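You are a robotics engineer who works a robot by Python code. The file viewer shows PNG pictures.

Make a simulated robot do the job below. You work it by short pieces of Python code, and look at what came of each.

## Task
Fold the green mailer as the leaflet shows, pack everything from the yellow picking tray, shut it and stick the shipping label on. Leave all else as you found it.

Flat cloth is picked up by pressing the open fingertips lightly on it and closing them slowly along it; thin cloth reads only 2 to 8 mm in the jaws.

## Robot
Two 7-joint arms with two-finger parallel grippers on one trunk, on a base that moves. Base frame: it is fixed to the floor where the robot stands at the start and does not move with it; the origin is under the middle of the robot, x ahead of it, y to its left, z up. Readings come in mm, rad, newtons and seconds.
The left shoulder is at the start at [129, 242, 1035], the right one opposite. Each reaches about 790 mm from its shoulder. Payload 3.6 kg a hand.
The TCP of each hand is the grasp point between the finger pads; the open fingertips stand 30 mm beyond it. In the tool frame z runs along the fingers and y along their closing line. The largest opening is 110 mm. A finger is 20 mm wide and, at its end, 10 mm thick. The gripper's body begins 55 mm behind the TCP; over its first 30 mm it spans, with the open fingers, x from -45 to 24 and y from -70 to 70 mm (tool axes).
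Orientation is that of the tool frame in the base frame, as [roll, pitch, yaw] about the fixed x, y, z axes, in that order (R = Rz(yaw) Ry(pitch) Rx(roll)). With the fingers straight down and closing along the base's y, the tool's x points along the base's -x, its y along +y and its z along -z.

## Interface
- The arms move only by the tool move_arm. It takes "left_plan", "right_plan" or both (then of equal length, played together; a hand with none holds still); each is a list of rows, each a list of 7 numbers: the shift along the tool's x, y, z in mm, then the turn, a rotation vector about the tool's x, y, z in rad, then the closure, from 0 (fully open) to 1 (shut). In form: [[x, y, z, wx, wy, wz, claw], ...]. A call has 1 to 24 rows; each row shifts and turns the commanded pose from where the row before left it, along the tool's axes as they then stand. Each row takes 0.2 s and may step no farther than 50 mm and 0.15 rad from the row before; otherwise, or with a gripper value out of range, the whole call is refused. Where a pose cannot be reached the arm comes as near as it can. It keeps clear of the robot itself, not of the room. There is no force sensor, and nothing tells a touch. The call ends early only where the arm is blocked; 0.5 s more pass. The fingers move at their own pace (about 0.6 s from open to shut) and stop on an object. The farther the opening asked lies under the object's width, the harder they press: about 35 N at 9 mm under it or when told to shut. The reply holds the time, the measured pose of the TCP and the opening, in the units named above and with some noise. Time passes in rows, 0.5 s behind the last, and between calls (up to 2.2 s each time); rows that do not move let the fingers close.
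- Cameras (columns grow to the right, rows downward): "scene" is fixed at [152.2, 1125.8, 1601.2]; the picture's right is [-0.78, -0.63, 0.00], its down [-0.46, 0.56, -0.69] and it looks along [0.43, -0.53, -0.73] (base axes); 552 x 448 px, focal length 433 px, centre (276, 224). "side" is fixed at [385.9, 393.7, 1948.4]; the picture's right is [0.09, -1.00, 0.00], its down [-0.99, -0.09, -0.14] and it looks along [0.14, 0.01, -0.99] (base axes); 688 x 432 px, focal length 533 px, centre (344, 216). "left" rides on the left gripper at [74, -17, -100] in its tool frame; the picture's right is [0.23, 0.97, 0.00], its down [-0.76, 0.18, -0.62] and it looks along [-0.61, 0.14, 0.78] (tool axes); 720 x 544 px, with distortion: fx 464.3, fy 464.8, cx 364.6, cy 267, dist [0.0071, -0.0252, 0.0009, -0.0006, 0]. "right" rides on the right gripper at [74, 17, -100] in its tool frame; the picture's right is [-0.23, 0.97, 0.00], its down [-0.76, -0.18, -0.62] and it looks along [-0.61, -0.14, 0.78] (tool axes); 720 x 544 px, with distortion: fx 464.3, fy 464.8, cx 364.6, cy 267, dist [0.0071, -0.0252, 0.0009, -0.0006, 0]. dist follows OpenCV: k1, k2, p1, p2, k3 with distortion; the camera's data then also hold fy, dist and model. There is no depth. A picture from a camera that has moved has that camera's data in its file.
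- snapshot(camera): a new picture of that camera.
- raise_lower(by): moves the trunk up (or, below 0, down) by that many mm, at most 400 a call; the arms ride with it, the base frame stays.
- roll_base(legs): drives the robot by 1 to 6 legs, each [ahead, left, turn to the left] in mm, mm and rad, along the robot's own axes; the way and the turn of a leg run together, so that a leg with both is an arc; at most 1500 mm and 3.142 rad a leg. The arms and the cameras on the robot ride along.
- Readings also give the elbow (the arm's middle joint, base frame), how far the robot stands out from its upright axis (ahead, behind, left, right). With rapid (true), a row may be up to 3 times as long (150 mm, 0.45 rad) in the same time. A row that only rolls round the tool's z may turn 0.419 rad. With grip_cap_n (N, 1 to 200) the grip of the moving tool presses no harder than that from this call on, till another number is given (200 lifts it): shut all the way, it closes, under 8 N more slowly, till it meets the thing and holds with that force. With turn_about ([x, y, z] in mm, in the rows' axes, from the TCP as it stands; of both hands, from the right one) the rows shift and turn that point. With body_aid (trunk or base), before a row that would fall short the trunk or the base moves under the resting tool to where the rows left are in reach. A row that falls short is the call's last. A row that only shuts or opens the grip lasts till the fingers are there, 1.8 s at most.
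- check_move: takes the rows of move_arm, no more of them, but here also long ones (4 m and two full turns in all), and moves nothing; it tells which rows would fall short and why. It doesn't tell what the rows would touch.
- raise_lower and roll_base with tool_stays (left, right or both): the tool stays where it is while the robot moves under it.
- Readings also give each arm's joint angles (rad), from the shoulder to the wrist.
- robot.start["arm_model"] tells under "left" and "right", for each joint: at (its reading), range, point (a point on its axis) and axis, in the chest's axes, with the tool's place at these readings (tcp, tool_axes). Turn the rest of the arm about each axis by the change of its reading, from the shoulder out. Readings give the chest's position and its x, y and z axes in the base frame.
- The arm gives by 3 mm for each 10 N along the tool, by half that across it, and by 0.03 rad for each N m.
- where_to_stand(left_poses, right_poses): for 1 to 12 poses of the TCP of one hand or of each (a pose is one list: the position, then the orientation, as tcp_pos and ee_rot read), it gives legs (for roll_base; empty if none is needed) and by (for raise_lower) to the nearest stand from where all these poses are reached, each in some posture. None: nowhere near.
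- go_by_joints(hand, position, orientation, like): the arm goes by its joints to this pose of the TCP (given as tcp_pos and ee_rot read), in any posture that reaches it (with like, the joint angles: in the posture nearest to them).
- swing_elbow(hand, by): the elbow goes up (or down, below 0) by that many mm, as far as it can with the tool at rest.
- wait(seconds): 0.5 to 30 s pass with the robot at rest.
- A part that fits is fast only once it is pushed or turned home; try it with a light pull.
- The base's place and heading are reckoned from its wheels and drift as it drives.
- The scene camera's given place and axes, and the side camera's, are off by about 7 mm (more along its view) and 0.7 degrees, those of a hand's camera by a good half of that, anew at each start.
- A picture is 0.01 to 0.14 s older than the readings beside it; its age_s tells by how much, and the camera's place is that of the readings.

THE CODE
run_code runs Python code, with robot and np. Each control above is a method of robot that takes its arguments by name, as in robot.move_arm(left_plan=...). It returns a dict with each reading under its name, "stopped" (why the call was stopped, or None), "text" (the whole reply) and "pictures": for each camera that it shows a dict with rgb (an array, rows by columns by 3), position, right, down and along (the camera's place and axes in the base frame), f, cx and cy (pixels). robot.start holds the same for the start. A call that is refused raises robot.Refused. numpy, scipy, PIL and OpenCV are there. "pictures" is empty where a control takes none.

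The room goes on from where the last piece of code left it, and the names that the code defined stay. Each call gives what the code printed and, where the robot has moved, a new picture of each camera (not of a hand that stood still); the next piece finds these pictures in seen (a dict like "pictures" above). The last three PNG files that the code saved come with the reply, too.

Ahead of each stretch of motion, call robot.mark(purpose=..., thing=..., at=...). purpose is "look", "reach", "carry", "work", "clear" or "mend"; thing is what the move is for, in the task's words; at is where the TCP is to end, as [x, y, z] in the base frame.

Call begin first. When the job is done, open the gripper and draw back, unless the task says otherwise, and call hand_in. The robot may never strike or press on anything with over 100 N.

Request:
begin()

```text
The code runs in /workdir/runs/start0.
time_s: 0.0
left_tcp_pos: [341.8, 419.0, 1032.6]
left_ee_rot: [-3.141, 0.0, -3.141]
left_finger_gap: 110.0
left_joint angles: [0.78, 2.377, -0.281, 2.168, 2.852, -1.712, 0.752]
left_elbow: [54.8, 463.3, 1247.2]
right_tcp_pos: [406.6, 68.4, 1116.3]
right_ee_rot: [3.141, 0.0, 3.141]
right_finger_gap: 109.8
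right_joint angles: [2.641, -0.003, -1.55, 1.408, -1.534, 2.093, -2.384]
right_elbow: [355.6, -210.4, 1250.6]
trunk travel left (down, up): [-154.0, 609.0]
robot x, y, heading: [0.6, 0.9, 0.002]
stands out: [465.0, 280.0, 537.0, 295.0]
chest position: [112.0, 1.1, 1041.5]
chest axes: [[0.9516, -0.0001, -0.3074], [0.0, 1.0, -0.0002], [0.3074, 0.0002, 0.9516]]
at 0 s; pictures: scene, right, left, side
```

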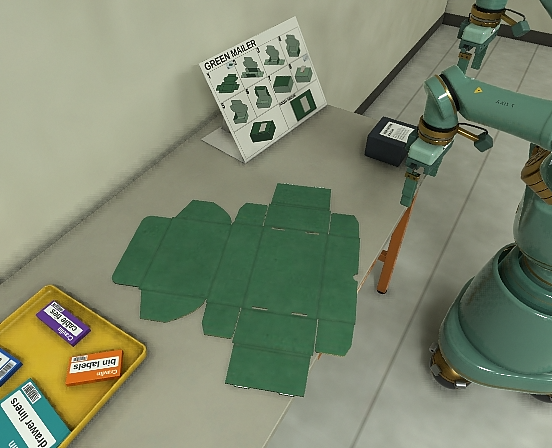

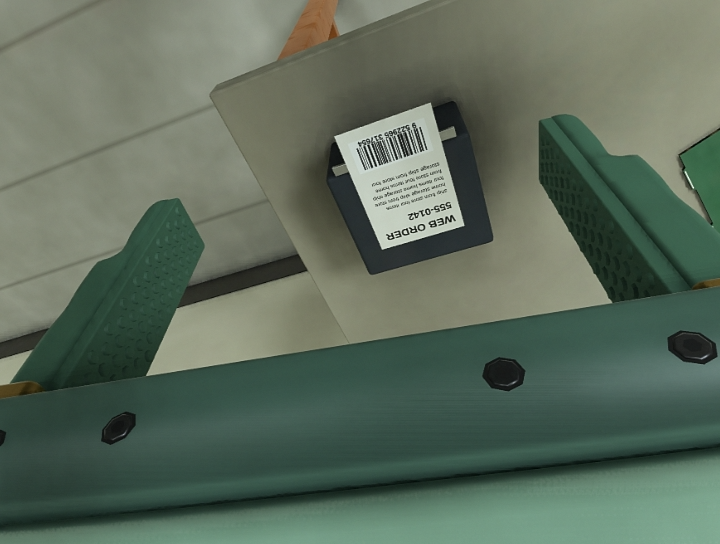

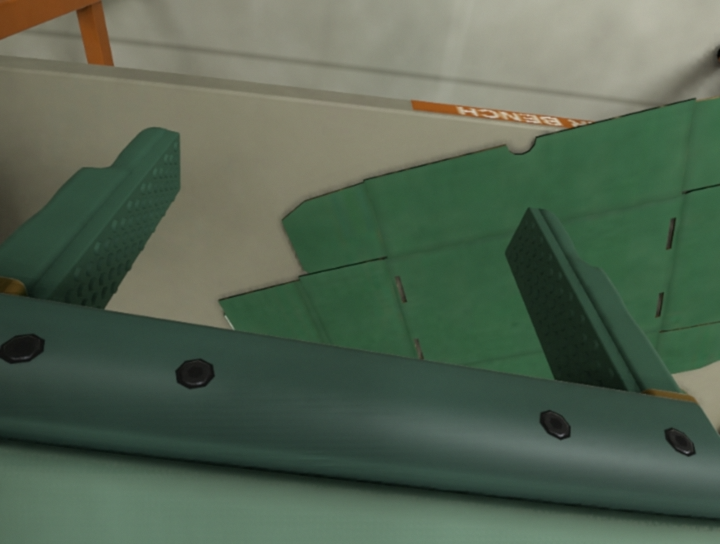

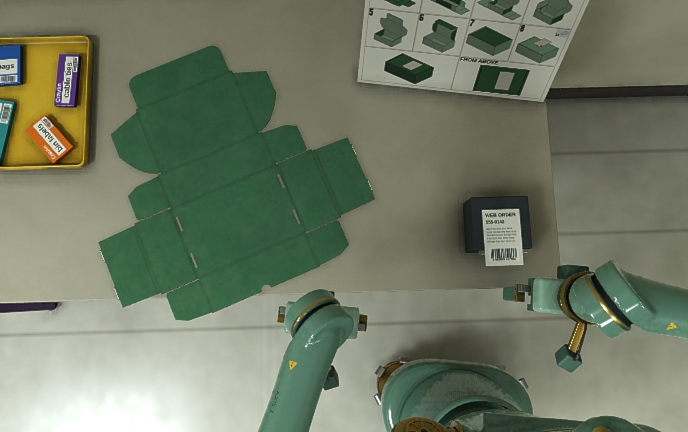

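```python
from PIL import Image
import cv2, json
print({k:(v if k not in('pictures',) else None) for k,v in robot.start.items() if k!='text'})
P=robot.start['pictures']
for k,v in P.items():
    print(k,{a:b for a,b in v.items() if a!='rgb'})
def save(img,name,box=None,s=1):
    im=Image.fromarray(img)
    if box: im=im.crop(box)
    im=im.resize((int(im.width*s),int(im.height*s)),Image.LANCZOS); im.save(name)
save(P['scene']['rgb'],'a.png',(180,0,345,175),6)
save(P['side']['rgb'],'b.png',(345,0,605,115),5)
save(P['side']['rgb'],'c.png',(80,30,400,335),4)
```

```text
{'stopped': None, 'time_s': 0.0, 'left_tcp_pos': [341.8, 419.0, 1032.6], 'left_ee_rot': [-3.141, 0.0, -3.141], 'left_finger_gap': 110.0, 'left_joint angles': [0.78, 2.377, -0.281, 2.168, 2.852, -1.712, 0.752], 'left_elbow': [54.8, 463.3, 1247.2], 'right_tcp_pos': [406.6, 68.4, 1116.3], 'right_ee_rot': [3.141, 0.0, 3.141], 'right_finger_gap': 109.8, 'right_joint angles': [2.641, -0.003, -1.55, 1.408, -1.534, 2.093, -2.384], 'right_elbow': [355.6, -210.4, 1250.6], 'trunk travel left (down, up)': [-154.0, 609.0], 'robot x, y, heading': [0.6, 0.9, 0.002], 'stands out': [465.0, 280.0, 537.0, 295.0], 'chest position': [112.0, 1.1, 1041.5], 'chest axes': [[0.9516, -0.0001, -0.3074], [0.0, 1.0, -0.0002], [0.3074, 0.0002, 0.9516]], 'pictures': None, 'arm_model': {'left': {'at': [0.78051, 2.37644, -0.2803, 2.16822, 2.85134, -1.71234, 0.75294], 'range': [[-1.15192, 2.96706], [-0.40143, 2.56563], [-2.56563, 2.56563], [0.03491, 2.51327], [-2.86234, 2.86234], [-2.86234, 2.86234], [-3.00197, 3.00197]], 'point': [[19.4, 173.5, 0.2], [19.3, 241.5, 0.2], [-28.2, 306.3, 48.1], [-115.3, 463.4, 175.8], [-25.5, 462.6, 211.6], [162.8, 418.7, 242.7], [179.7, 418.7, 190.3]], 'axis': [[0.0001, -1.0, -0.0002], [0.7102, -0.0001, 0.704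], [0.5078, -0.6925, -0.5124], [0.2721, 0.6932, -0.6674], [-0.9614, 0.2246, -0.1586], [-0.7165, -0.6325, 0.2941], [-0.3072, -0.0002, 0.9517]], 'slides': [False, False, False, False, False, False, False], 'tcp': [221.2, 418.7, 61.9], 'tool_axes': [[-0.9517, -0.0008, -0.3072], [-0.0009, 1.0, 0.0], [0.3072, 0.0002, -0.9517]]}, 'right': {'at': [2.64033, -0.00384, -1.5495, 1.40831, -1.5338, 2.09248, -2.38499], 'range': [[-1.15192, 2.96706], [-0.40143, 2.56563], [-2.56563, 2.56563], [0.03491, 2.51327], [-2.86234, 2.86234], [-2.86234, 2.86234], [-3.00197, 3.00197]], 'point': [[19.4, -173.9, 0.1], [19.4, -241.9, 0.1], [64.3, -241.6, 82.2], [168.6, -211.6, 274.0], [187.8, -125.3, 312.9], [199.0, 68.1, 342.1], [215.9, 68.1, 289.7]], 'axis': [[0.0001, -1.0, -0.0002], [0.8772, 0.0002, -0.4801], [0.4801, 0.0037, 0.8772], [-0.877, -0.0215, 0.4801], [0.0573, 0.9872, 0.149], [-0.4123, 0.6299, -0.6582], [0.307, 0.0006, -0.9517]], 'slides': [False, False, False, False, False, False, False], 'tcp': [257.3, 68.2, 161.3], 'tool_axes': [[-0.9517, 0.0, -0.3071], [-0.0002, 1.0, 0.0006], [0.307, 0.0006, -0.9517]]}}}
scene {'position': array([ 152.2, 1125.8, 1601.2]), 'right': array([-0.7756, -0.6313,  0.    ]), 'down': array([-0.4592,  0.5642, -0.6861]), 'along': array([ 0.4331, -0.5321, -0.7275]), 'f': 433.0, 'cx': 276.0, 'cy': 224.0, 'age_s': 0.051}
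right {'position': array([ 332.9,   84.1, 1215.3]), 'right': array([2.260e-01, 9.742e-01, 1.000e-04]), 'down': array([ 0.7625, -0.1769,  0.6224]), 'along': array([ 0.6063, -0.1405, -0.7827]), 'f': 464.3, 'cx': 364.6, 'cy': 267.0, 'fy': 464.8, 'dist': array([ 0.0071, -0.0252,  0.0009, -0.0006,  0.    ]), 'model': 'radial', 'age_s': 0.023}
left {'position': array([ 267.,  401., 1131.]), 'right': array([-0.2278,  0.9737,  0.0011]), 'down': array([0.7623, 0.1776, 0.6223]), 'along': array([ 0.6057,  0.1427, -0.7828]), 'f': 464.3, 'cx': 364.6, 'cy': 267.0, 'fy': 464.8, 'dist': array([ 0.0071, -0.0252,  0.0009, -0.0006,  0.    ]), 'model': 'radial', 'age_s': 0.028}
side {'position': array([ 385.9,  393.7, 1948.4]), 'right': array([ 0.0925, -0.9957,  0.    ]), 'down': array([-0.9855, -0.0915, -0.143 ]), 'along': array([ 0.1424,  0.0132, -0.9897]), 'f': 532.8, 'cx': 344.0, 'cy': 216.0, 'age_s': 0.046}
at 0 s; pictures: a.png, b.png, c.png
```

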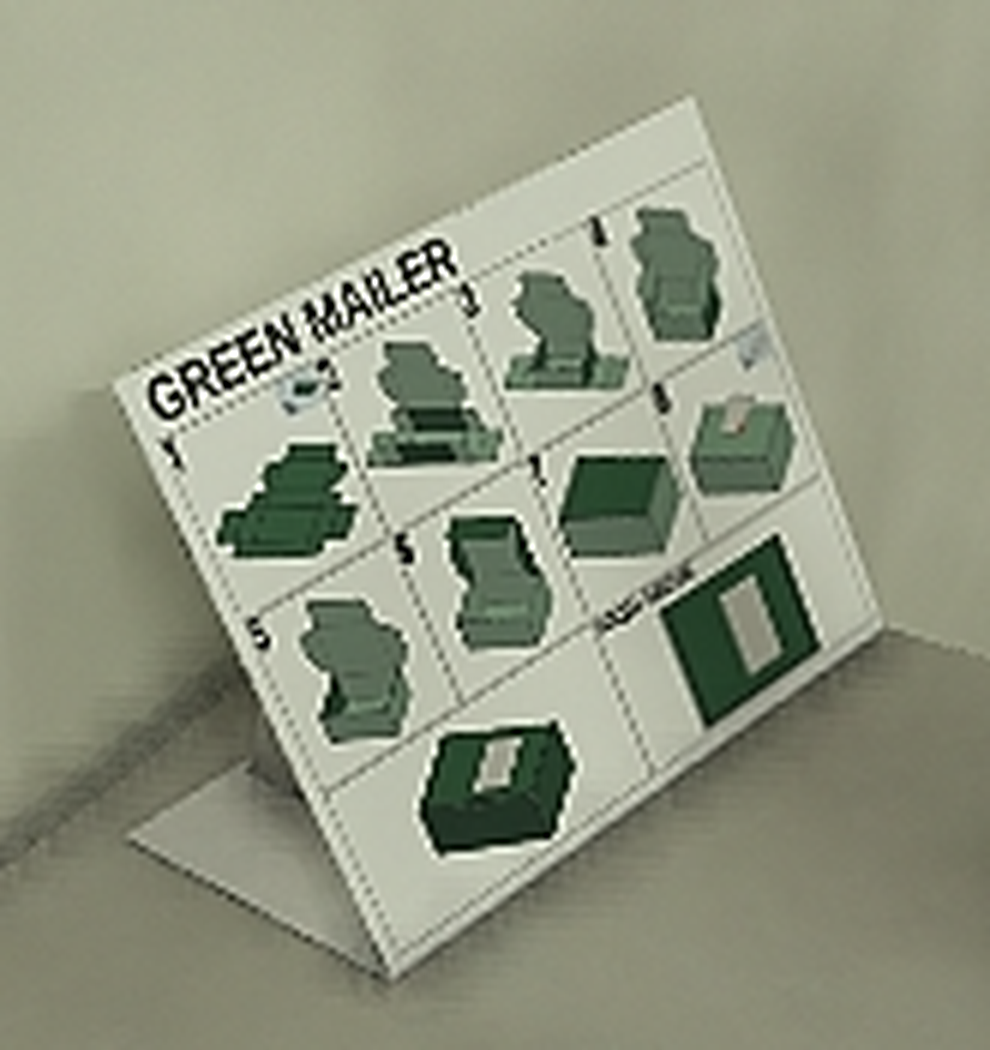

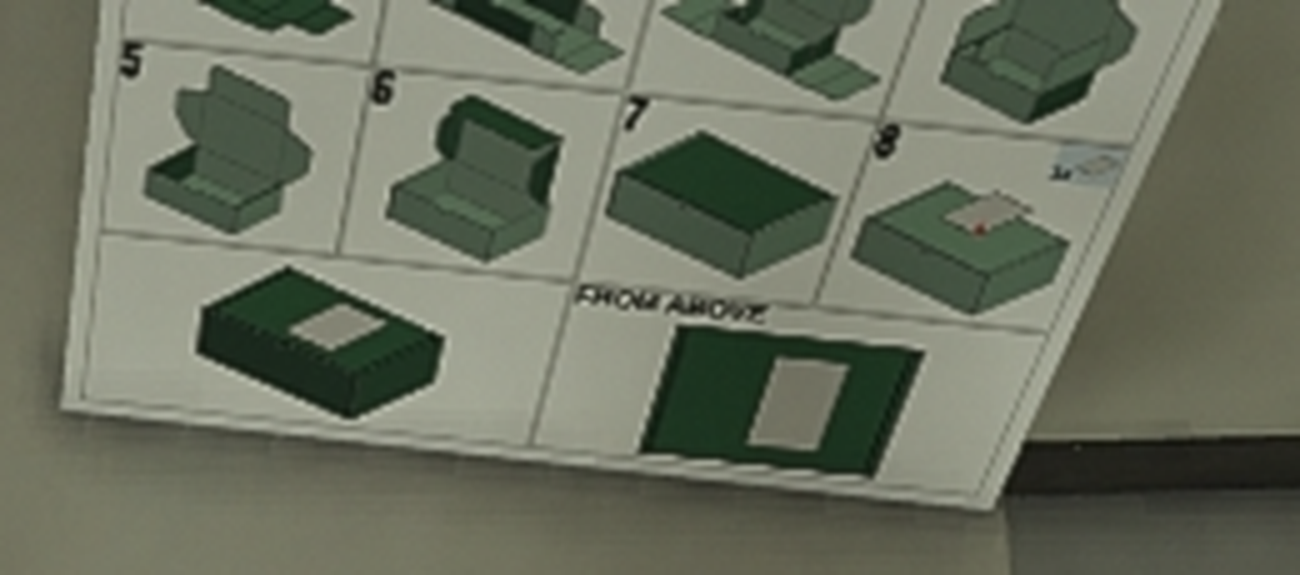

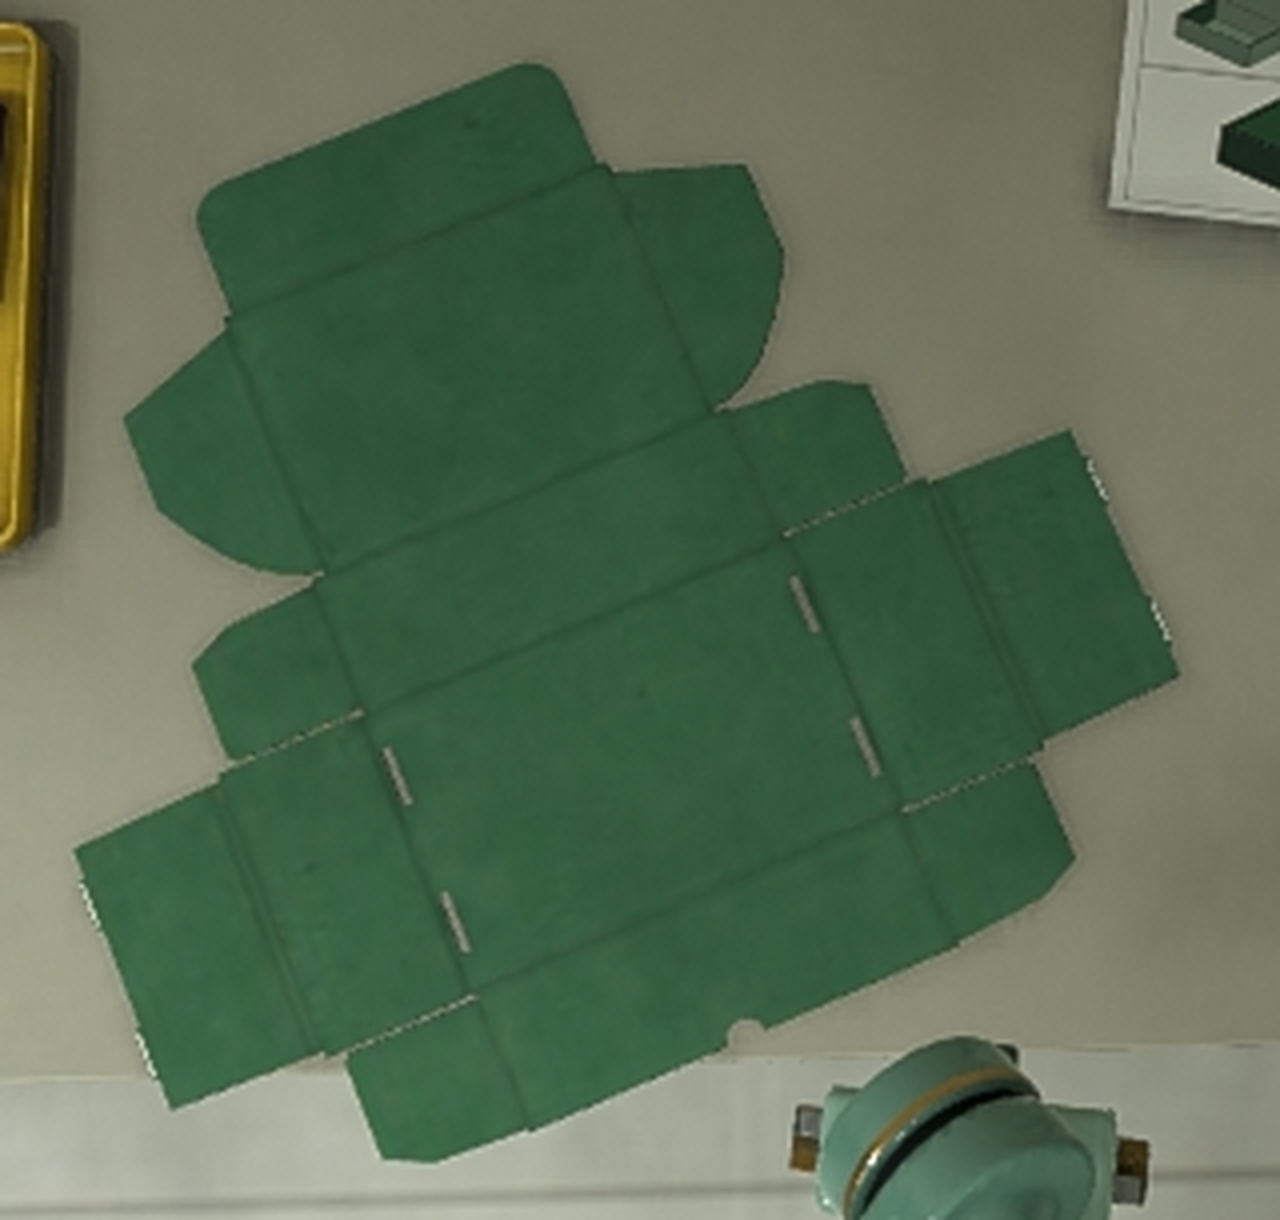

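```python
def avg(cam,n=8):
    ims=[];
    for i in range(n):
        r=robot.snapshot(camera=cam); p=r['pictures'][cam]; ims.append(p['rgb'].astype(float))
    p=dict(p); p['rgb']=np.clip(np.mean(ims,0),0,255).round().astype(np.uint8); return p
S0=avg('scene',10); D0=avg('side',10)
print(S0['rgb'].shape)
src=np.float32([[180+113/6,385/6],[180+693/6,97/6],[180+887/6,627/6],[180+393/6,980/6]])-0.5
dst=np.float32([[0,0],[1400,0],[1400,1000],[0,1000]])
H=cv2.getPerspectiveTransform(src,dst)
w=cv2.warpPerspective(S0['rgb'],H,(1400,1000),flags=cv2.INTER_LANCZOS4)
Image.fromarray(w).save('a.png')
save(S0['rgb'],'b.png',(100,170,380,410),5)
save(D0['rgb'],'c.png',(0,20,140,190),6)
```

```text
(448, 552, 3)
at 0 s; pictures: a.png, b.png, c.png
```

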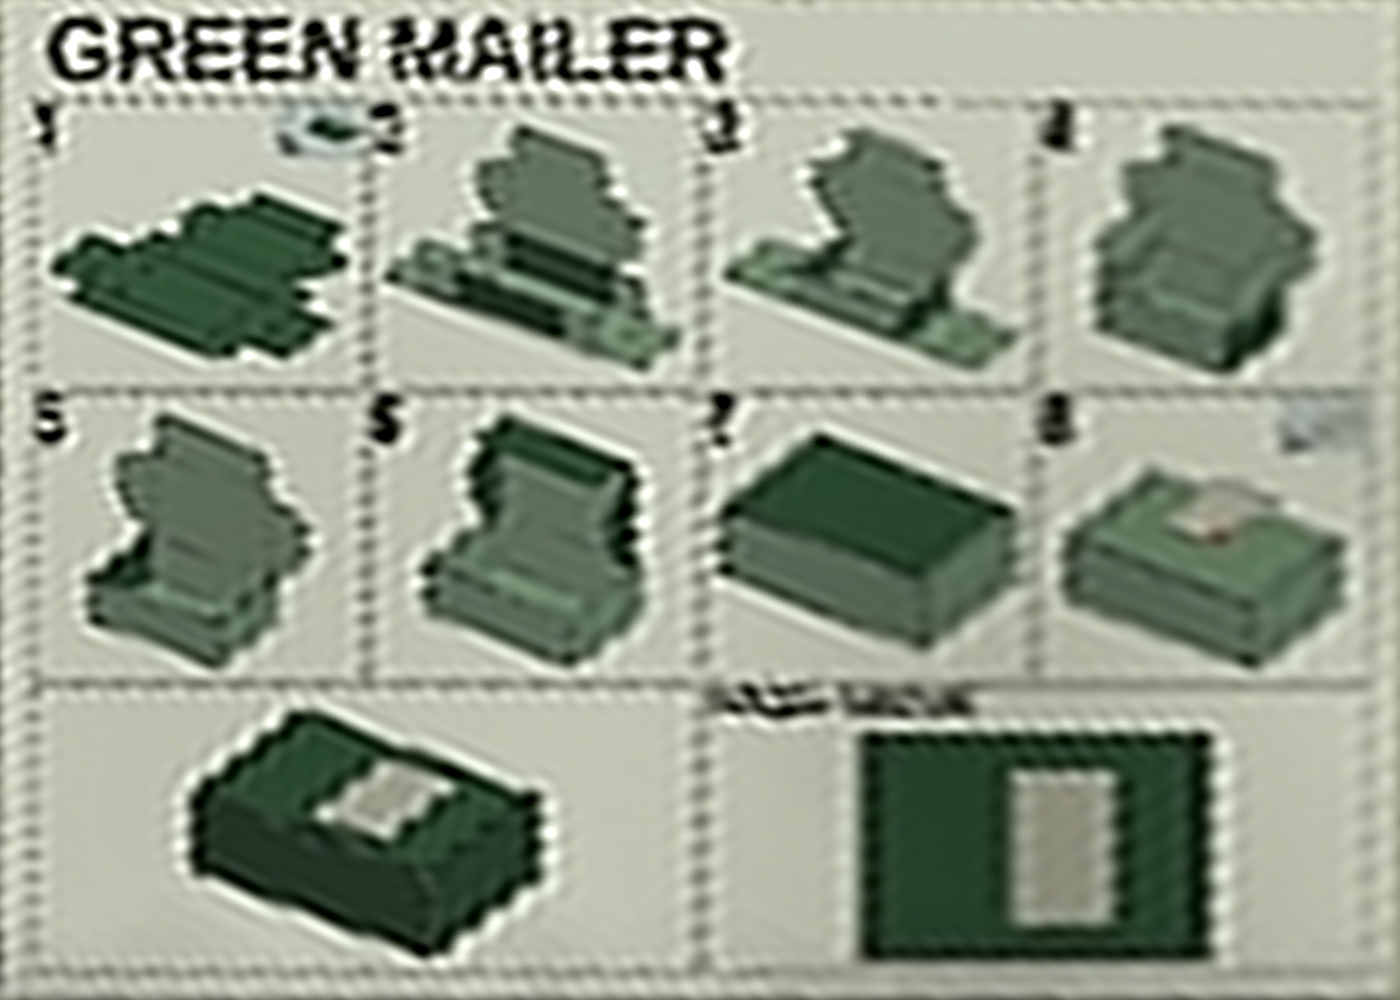

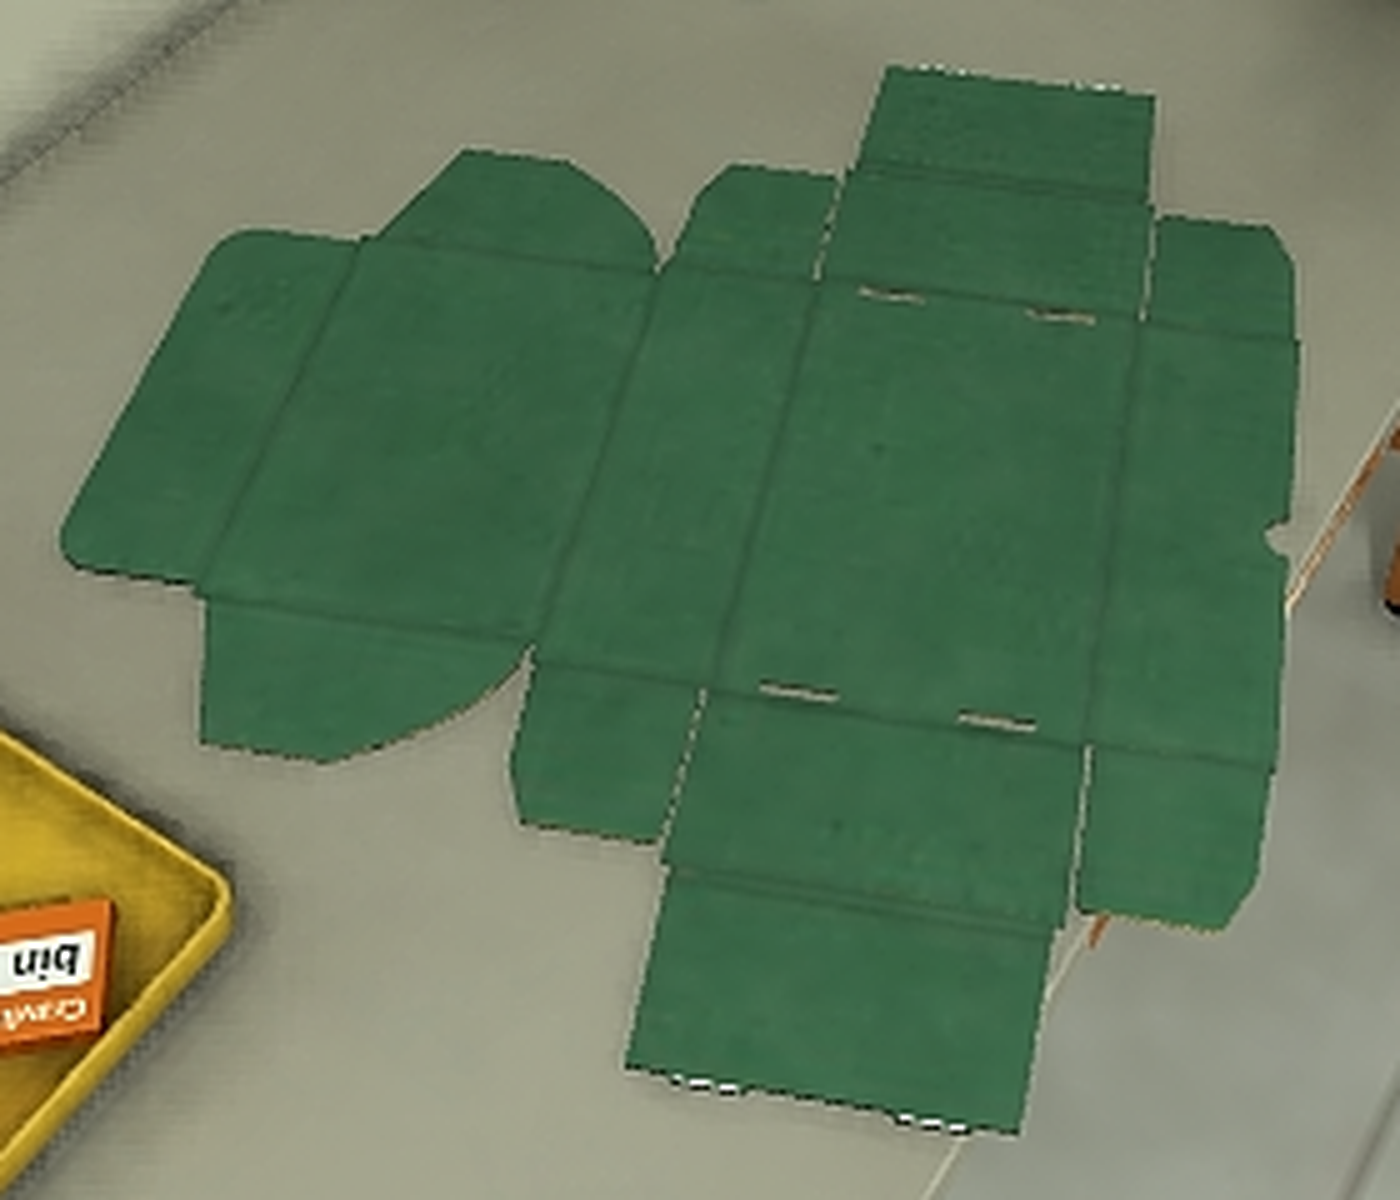

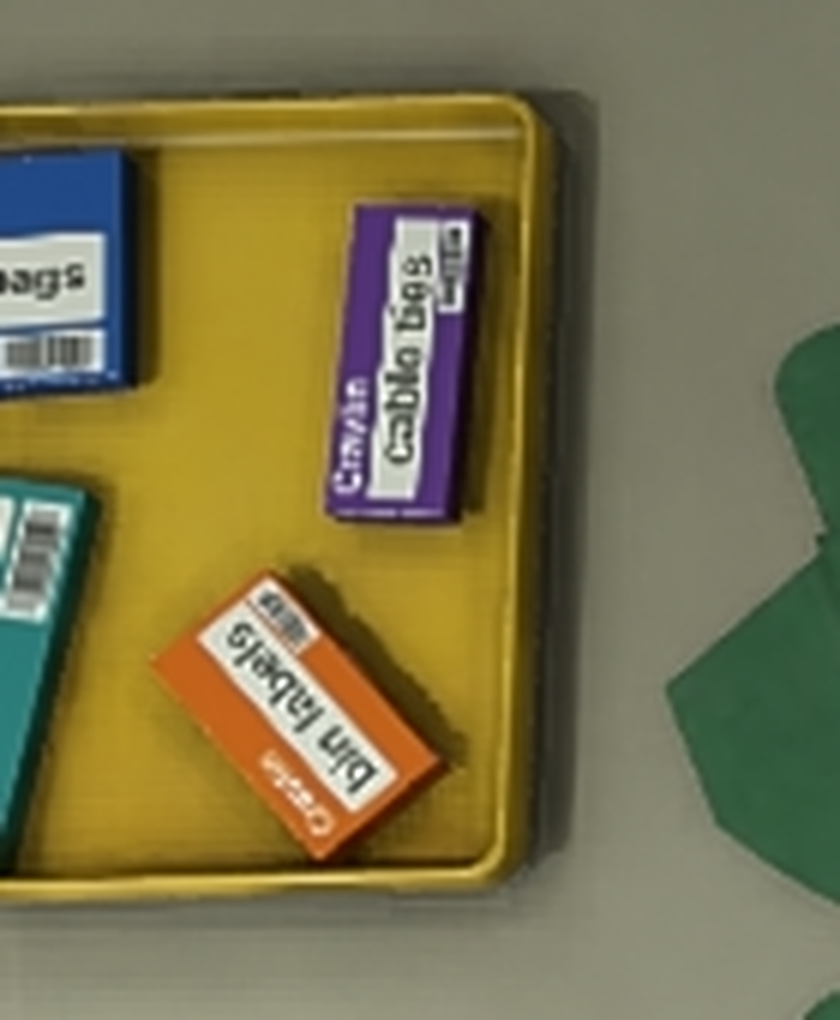

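```python
from scipy.spatial.transform import Rotation as Rot
from scipy.optimize import least_squares
np.set_printoptions(precision=1,suppress=True,linewidth=160)
def ray(p,u,v):
    if 'dist' in p:
        K=np.array([[p['f'],0,p['cx']],[0,p['fy'],p['cy']],[0,0,1]])
        x,y=cv2.undistortPoints(np.array([[[u,v]]],float),K,np.array(p['dist']))[0,0]
    else: x=(u-p['cx'])/p['f']; y=(v-p['cy'])/p['f']
    d=np.array(p['along'])+x*np.array(p['right'])+y*np.array(p['down'])
    return np.array(p['position'],float),d/np.linalg.norm(d)
def proj(p,X):
    X=np.atleast_2d(X).astype(float); d=X-p['position']
    c=np.stack([d@p['right'],d@p['down'],d@p['along']],1)
    x=c[:,0]/c[:,2]; y=c[:,1]/c[:,2]
    if 'dist' in p:
        k1,k2,p1,p2,k3=p['dist']; r2=np.minimum(x*x+y*y,3); k=1+k1*r2+k2*r2*r2
        x,y=x*k+2*p1*x*y+p2*(r2+2*x*x), y*k+p1*(r2+2*y*y)+2*p2*x*y
    return np.stack([x*p['f']+p['cx'],y*p.get('fy',p['f'])+p['cy']],1)
def onz(p,u,v,z):
    o,d=ray(p,u,v); return o+d*(z-o[2])/d[2]
def tri(*obs):
    A=np.zeros((3,3));b=np.zeros(3);rs=[]
    for p,u,v in obs:
        o,d=ray(p,u,v); M=np.eye(3)-np.outer(d,d);A+=M;b+=M@o;rs.append((o,M))
    X=np.linalg.solve(A,b); return X,[round(float(np.linalg.norm(M@(X-o))),1) for o,M in rs]
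pts={'bBL':((365,712),(712,688)),'bBR':((783,537),(820,280)),'bFR':((903,810),(1143,322)),'bFL':((475,995),(1090,745)),
'iLB':((76,850),(626,1066)),'iLF':((172,1109),(1020,1135)),'iRB':((1071,430),(887,66)),'iRF':((1179,675),(1156,96)),
'fL':((124,418),(202,742)),'fR':((746,166),(463,150)),'fwL':((531,1131),(1275,772)),'fwR':((958,944),(1299,341)),'lidL':((227,319),(195,595)),'lidR':((607,164),(362,237))}
for k,(a,b) in pts.items():
    print(k,*tri((D0,80+a[0]/4-.5,30+a[1]/4-.5),(S0,100+b[0]/5-.5,170+b[1]/5-.5)))
L0=avg('left',4); R0=avg('right',4)
save(L0['rgb'],'a.png',(200,60,720,400),2.6)
save(R0['rgb'],'b.png',(280,60,540,300),4)
save(D0['rgb'],'c.png',(440,170,600,320),6)
```

```text
bBL [530.1 782.2 809.6] [3.8, 3.8]
bBR [649.3 568.9 806.4] [2.6, 2.6]
bFR [506.5 488.5 804.9] [1.5, 1.5]
bFL [386.6 703.6 811.5] [1.7, 1.7]
iLB [442.2 925.  812.8] [2.8, 2.8]
iLF [312.3 853.2 814.1] [2.2, 2.2]
iRB [726.8 417.7 802.6] [1.2, 1.2]
iRF [594.5 346.6 805.6] [0.9, 0.9]
fL [679.8 936.4 808.7] [5.2, 5.2]
fR [862.  614.  802.4] [2.6, 2.6]
fwL [319.5 665.4 811. ] [0.9, 0.9]
fwR [438.3 452.  806.9] [0.6, 0.6]
lidL [742.9 889.9 805.8] [4.5, 4.5]
lidR [855.3 692.  802.3] [3.2, 3.2]
at 0 s; pictures: a.png, b.png, c.png
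```

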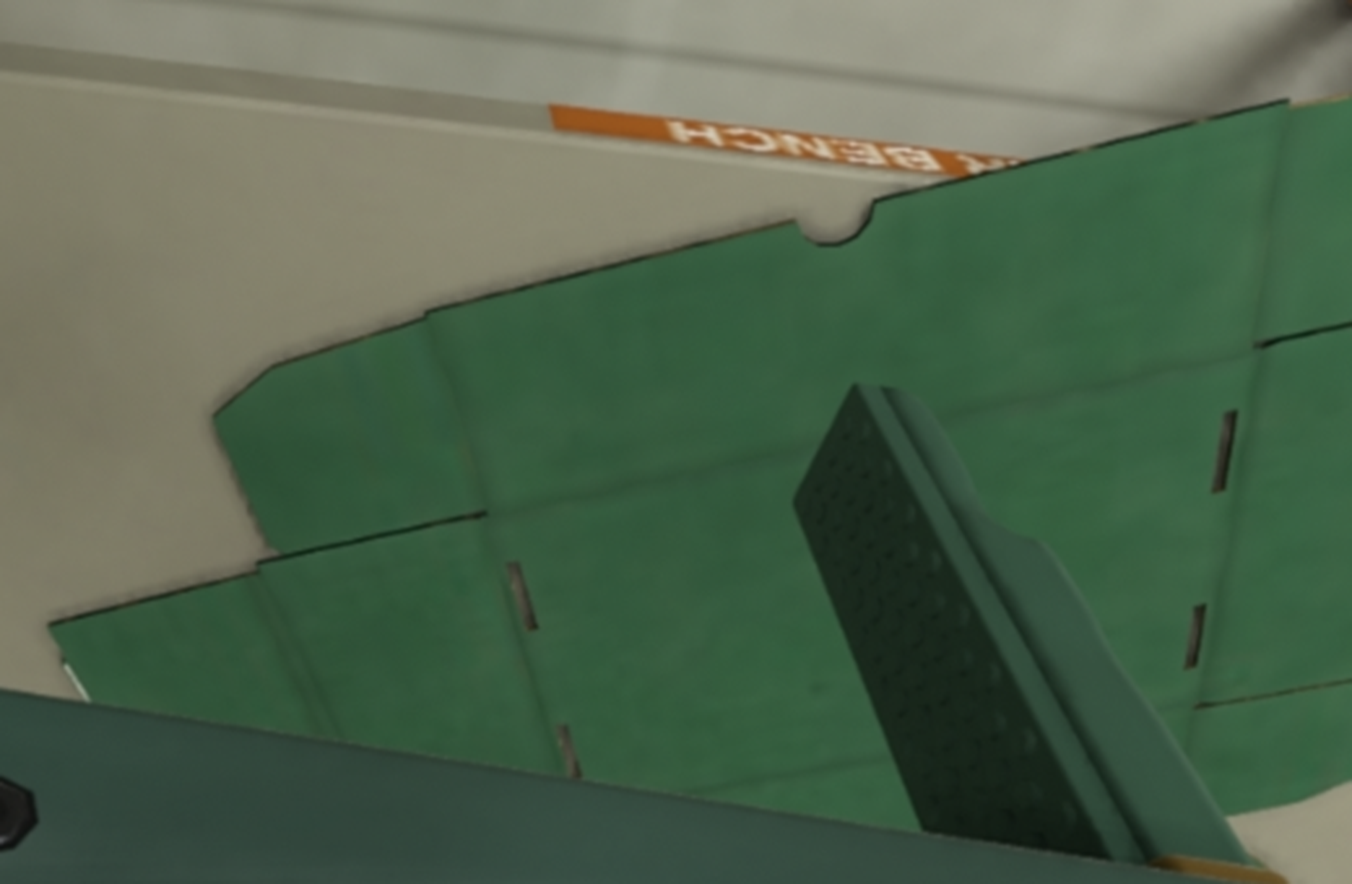

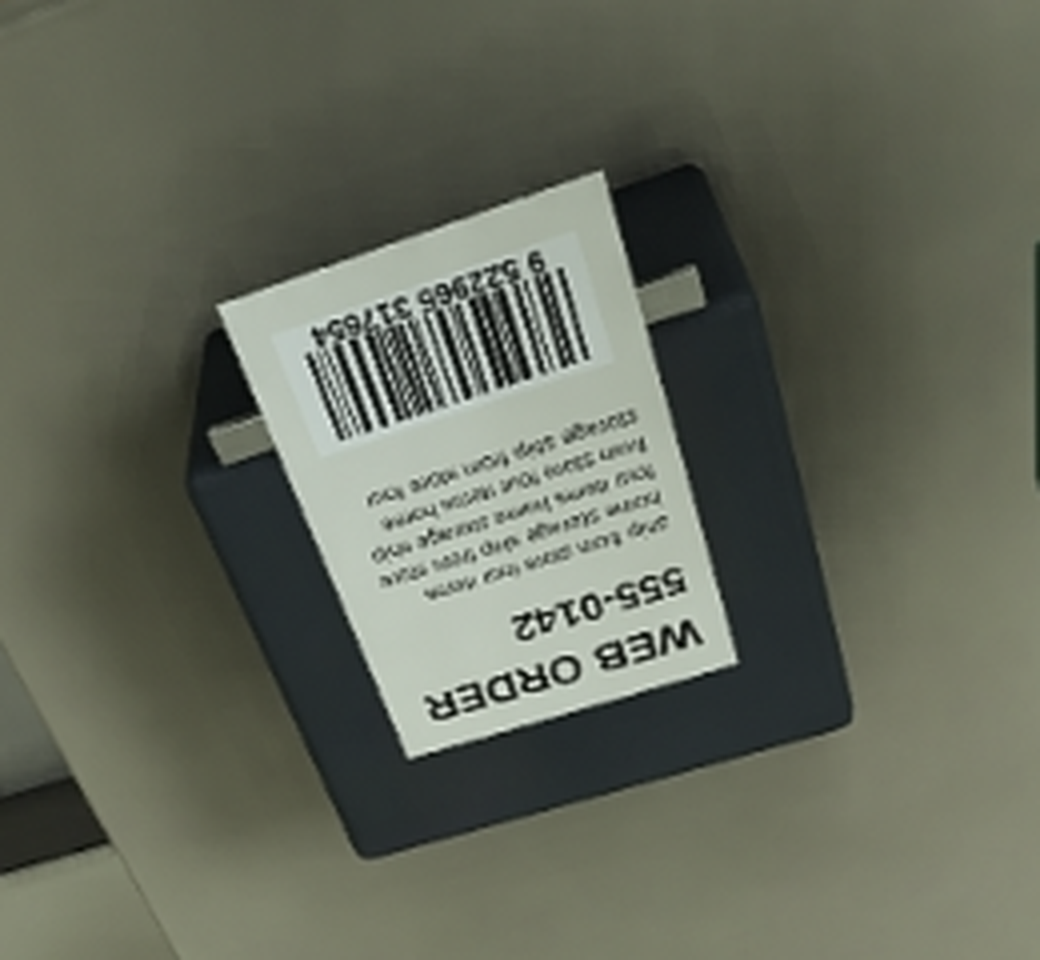

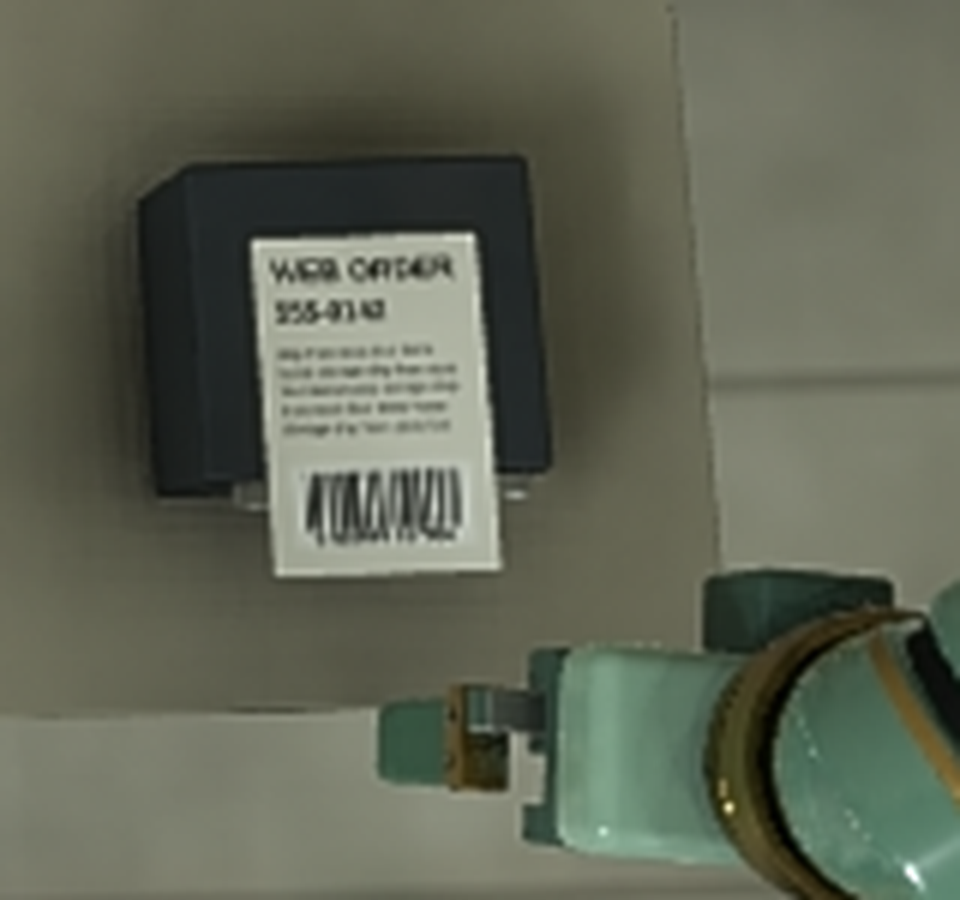

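```python
import time
def cp(box,s,p): return (box[0]+p[0]/s-.5, box[1]+p[1]/s-.5)
obs=[]
for k,(a,b) in pts.items():
    obs.append(('side',k,cp((80,30),4,a))); obs.append(('scene',k,cp((100,170),5,b)))
for k,a in {'bFR':(487,514),'bFL':(1256,347),'bBL':(1196,707),'fwR':(426,313),'fwL':(1288,101),'iRF':(50,625)}.items():
    obs.append(('left',k,cp((200,60),2.6,a)))
for k,(a,b) in {'l1':((251,238),(738,663)),'l2':((476,233),(409,759)),'l3':((502,571),(216,305)),'l4':((274,577),(604,170))}.items():
    obs.append(('side',k,cp((440,170),6,a))); obs.append(('right',k,cp((280,60),4,b)))
save(S0['rgb'],'a.png',(350,90,460,220),9)
save(R0['rgb'],'b.png',(620,90,720,260),7)
save(S0['rgb'],'c.png',(420,0,552,110),8)
for k in ['bFR','bFL','bBL','fwR','fwL','iRF']:
    print(k,*tri(*[({'side':D0,'scene':S0,'left':L0}[c],*uv) for c,kk,uv in obs if kk==k]))
for k in ['l1','l2','l3','l4']:
    print(k,*tri(*[({'side':D0,'right':R0}[c],*uv) for c,kk,uv in obs if kk==k]))
```

```text
bFR [508.5 483.8 798.5] [5.8, 1.0, 5.2]
bFL [388.7 700.5 800.9] [6.4, 2.8, 4.8]
bBL [533.9 779.9 801.1] [6.7, 4.3, 5.0]
fwR [439.4 446.3 799. ] [6.3, 1.3, 5.9]
fwL [320.5 661.8 799.7] [6.5, 2.7, 5.0]
iRF [596.  340.3 799.6] [6.4, 0.9, 6.9]
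l1 [586.1 122.4 850.6] [2.4, 2.4]
l2 [594.9  43.4 851.6] [3.6, 3.6]
l3 [479.9  25.1 836.3] [2.9, 2.9]
l4 [469.2 107.2 841.4] [0.7, 0.7]
at 0 s; pictures: a.png, b.png, c.png
```

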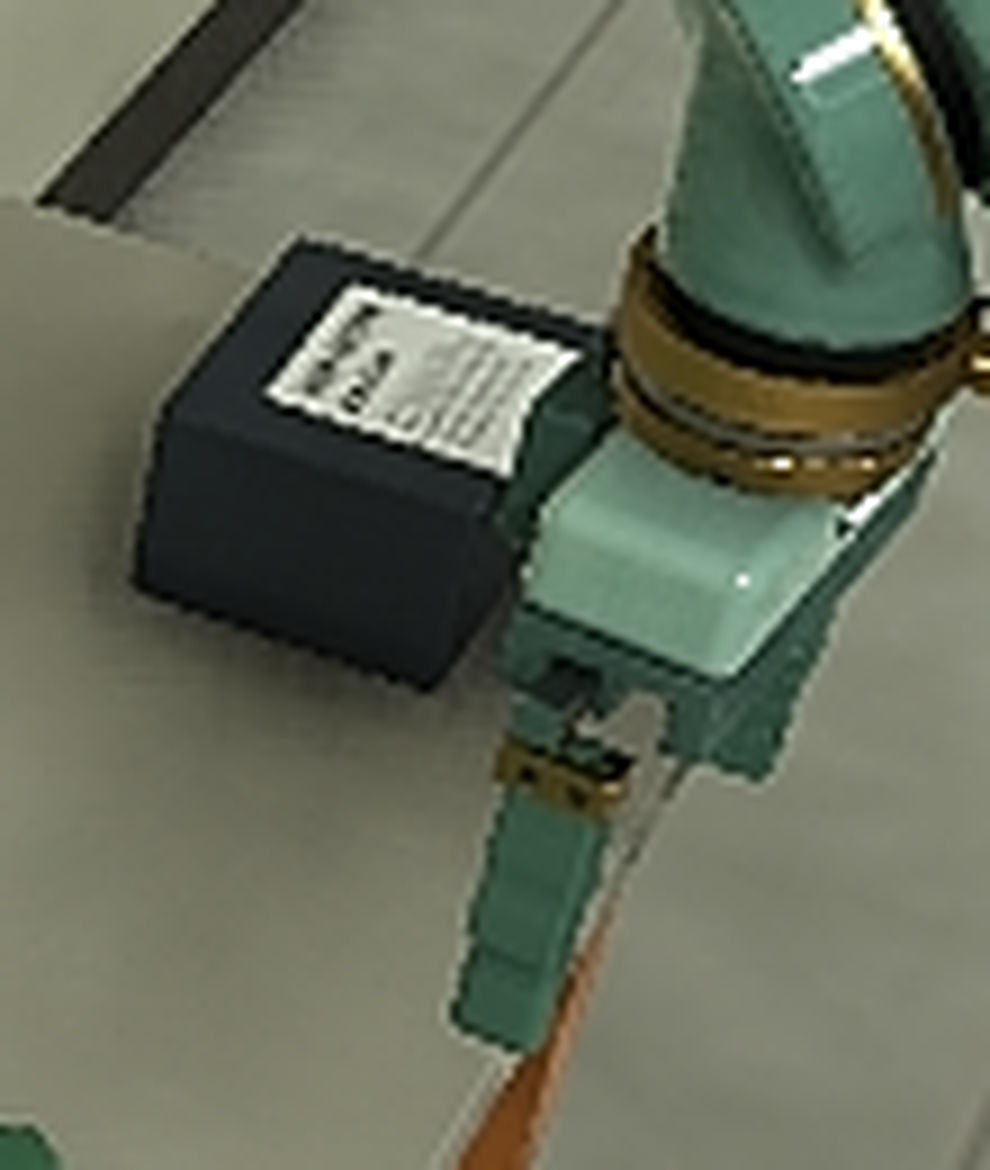

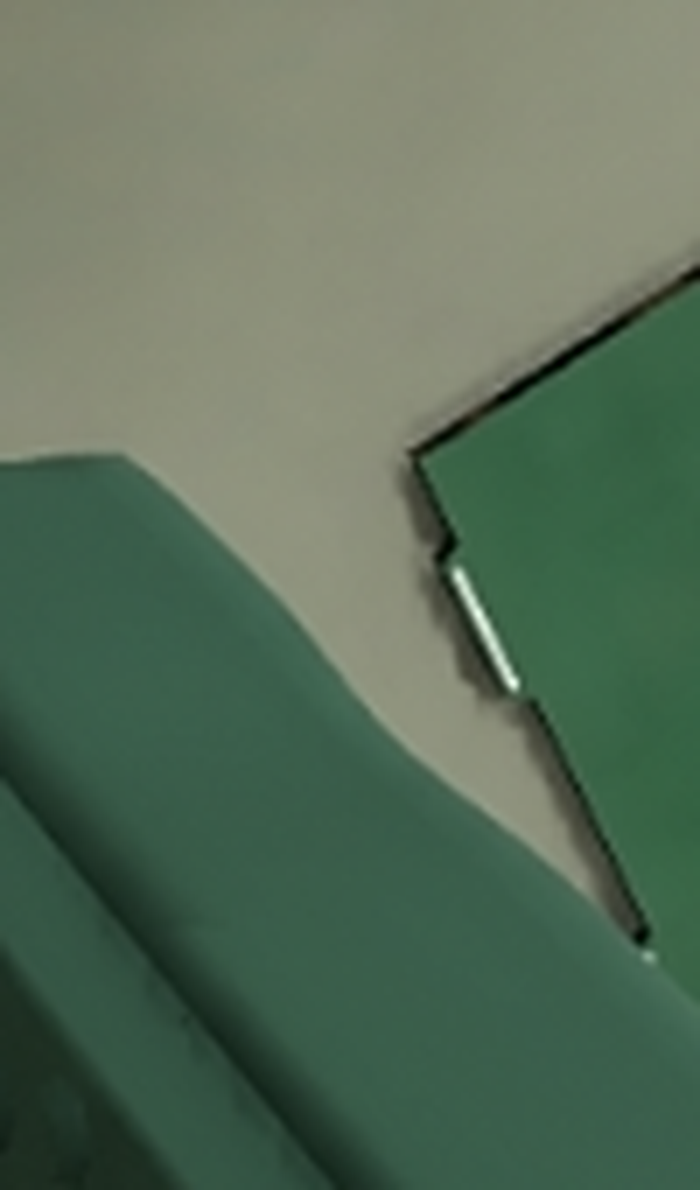

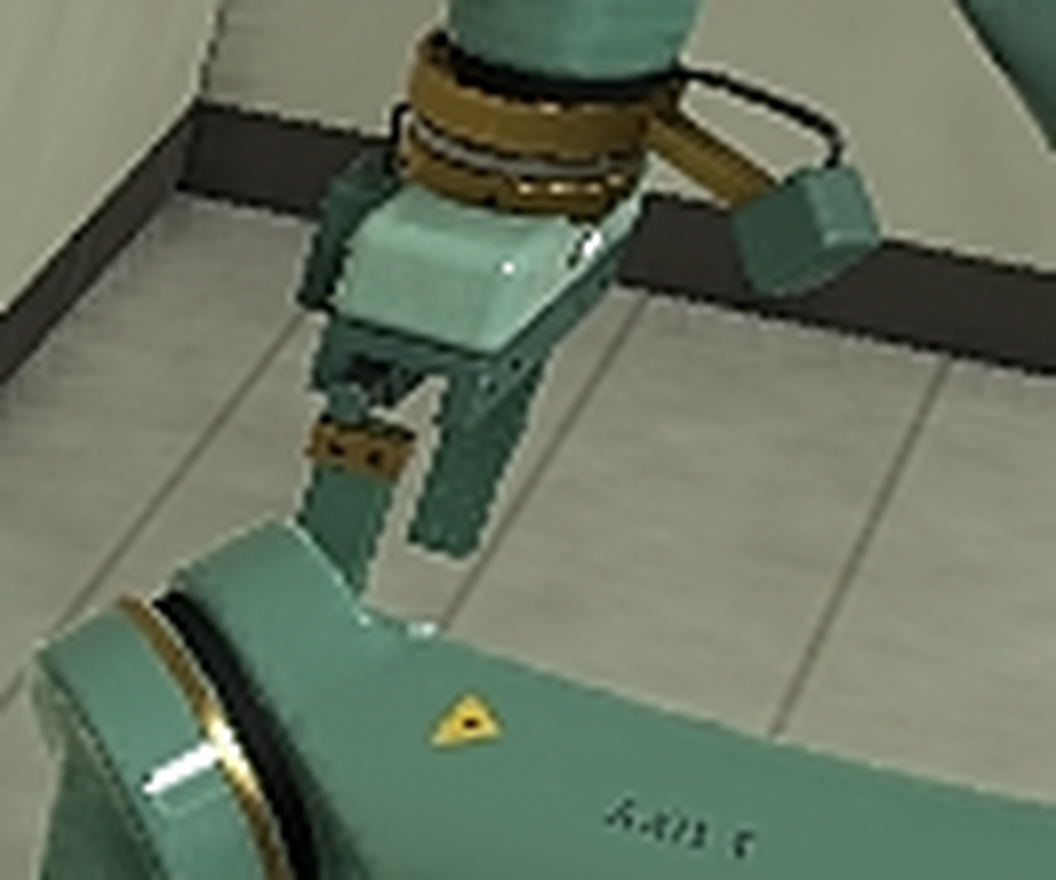

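```python
obs.append(('right','iRF',cp((620,90),7,(413,455))))
obs.append(('scene','l1',cp((350,90),9,(267,397)))); obs.append(('scene','l2',cp((350,90),9,(352,283))))
def pose(r,h): 
    T=np.eye(4); T[:3,:3]=Rot.from_euler('xyz',r[h+'_ee_rot']).as_matrix(); T[:3,3]=r[h+'_tcp_pos']; return T
def tf(T,X): X=np.asarray(X,float); return X@T[:3,:3].T+T[:3,3]
def overlay(p,lines,name,box=None,s=2,dots=(),col=(255,0,0)):
    img=p['rgb']; 
    if box is None: box=(0,0,img.shape[1],img.shape[0])
    im=np.array(Image.fromarray(img).crop(box).resize((int((box[2]-box[0])*s),int((box[3]-box[1])*s)),Image.LANCZOS))
    for L in lines:
        L=np.array(L,float); L=np.concatenate([np.linspace(L[i],L[i+1],6) for i in range(len(L)-1)])
        if ((L-p['position'])@p['along']).min()<20: continue
        q=(proj(p,L)+.5-np.array(box[:2]))*s-.5
        cv2.polylines(im,[np.round(np.clip(q,-5000,5000)*8).astype(np.int32)],False,col,1,cv2.LINE_AA,3)
    for X in dots:
        q=(proj(p,X)[0]+.5-np.array(box[:2]))*s; cv2.circle(im,(int(q[0]),int(q[1])),3,(255,255,0),1)
    Image.fromarray(im).save(name)
def padlines(T,gap):
    return [tf(T,[[10,sg*gap/2,-30],[10,sg*gap/2,30],[-10,sg*gap/2,30],[-10,sg*gap/2,-30]]) for sg in(1,-1)]+[tf(T,[[10,sg*gap/2,30],[10,sg*(gap/2+10),30],[10,sg*(gap/2+10),0]]) for sg in(1,-1)]
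st=robot.start
overlay(L0,padlines(pose(st,'left'),110),'a.png',(0,80,720,420),2)
overlay(R0,padlines(pose(st,'right'),110),'b.png',(0,80,720,420),2)
```

```text
at 0 s; pictures: a.png, b.png
```

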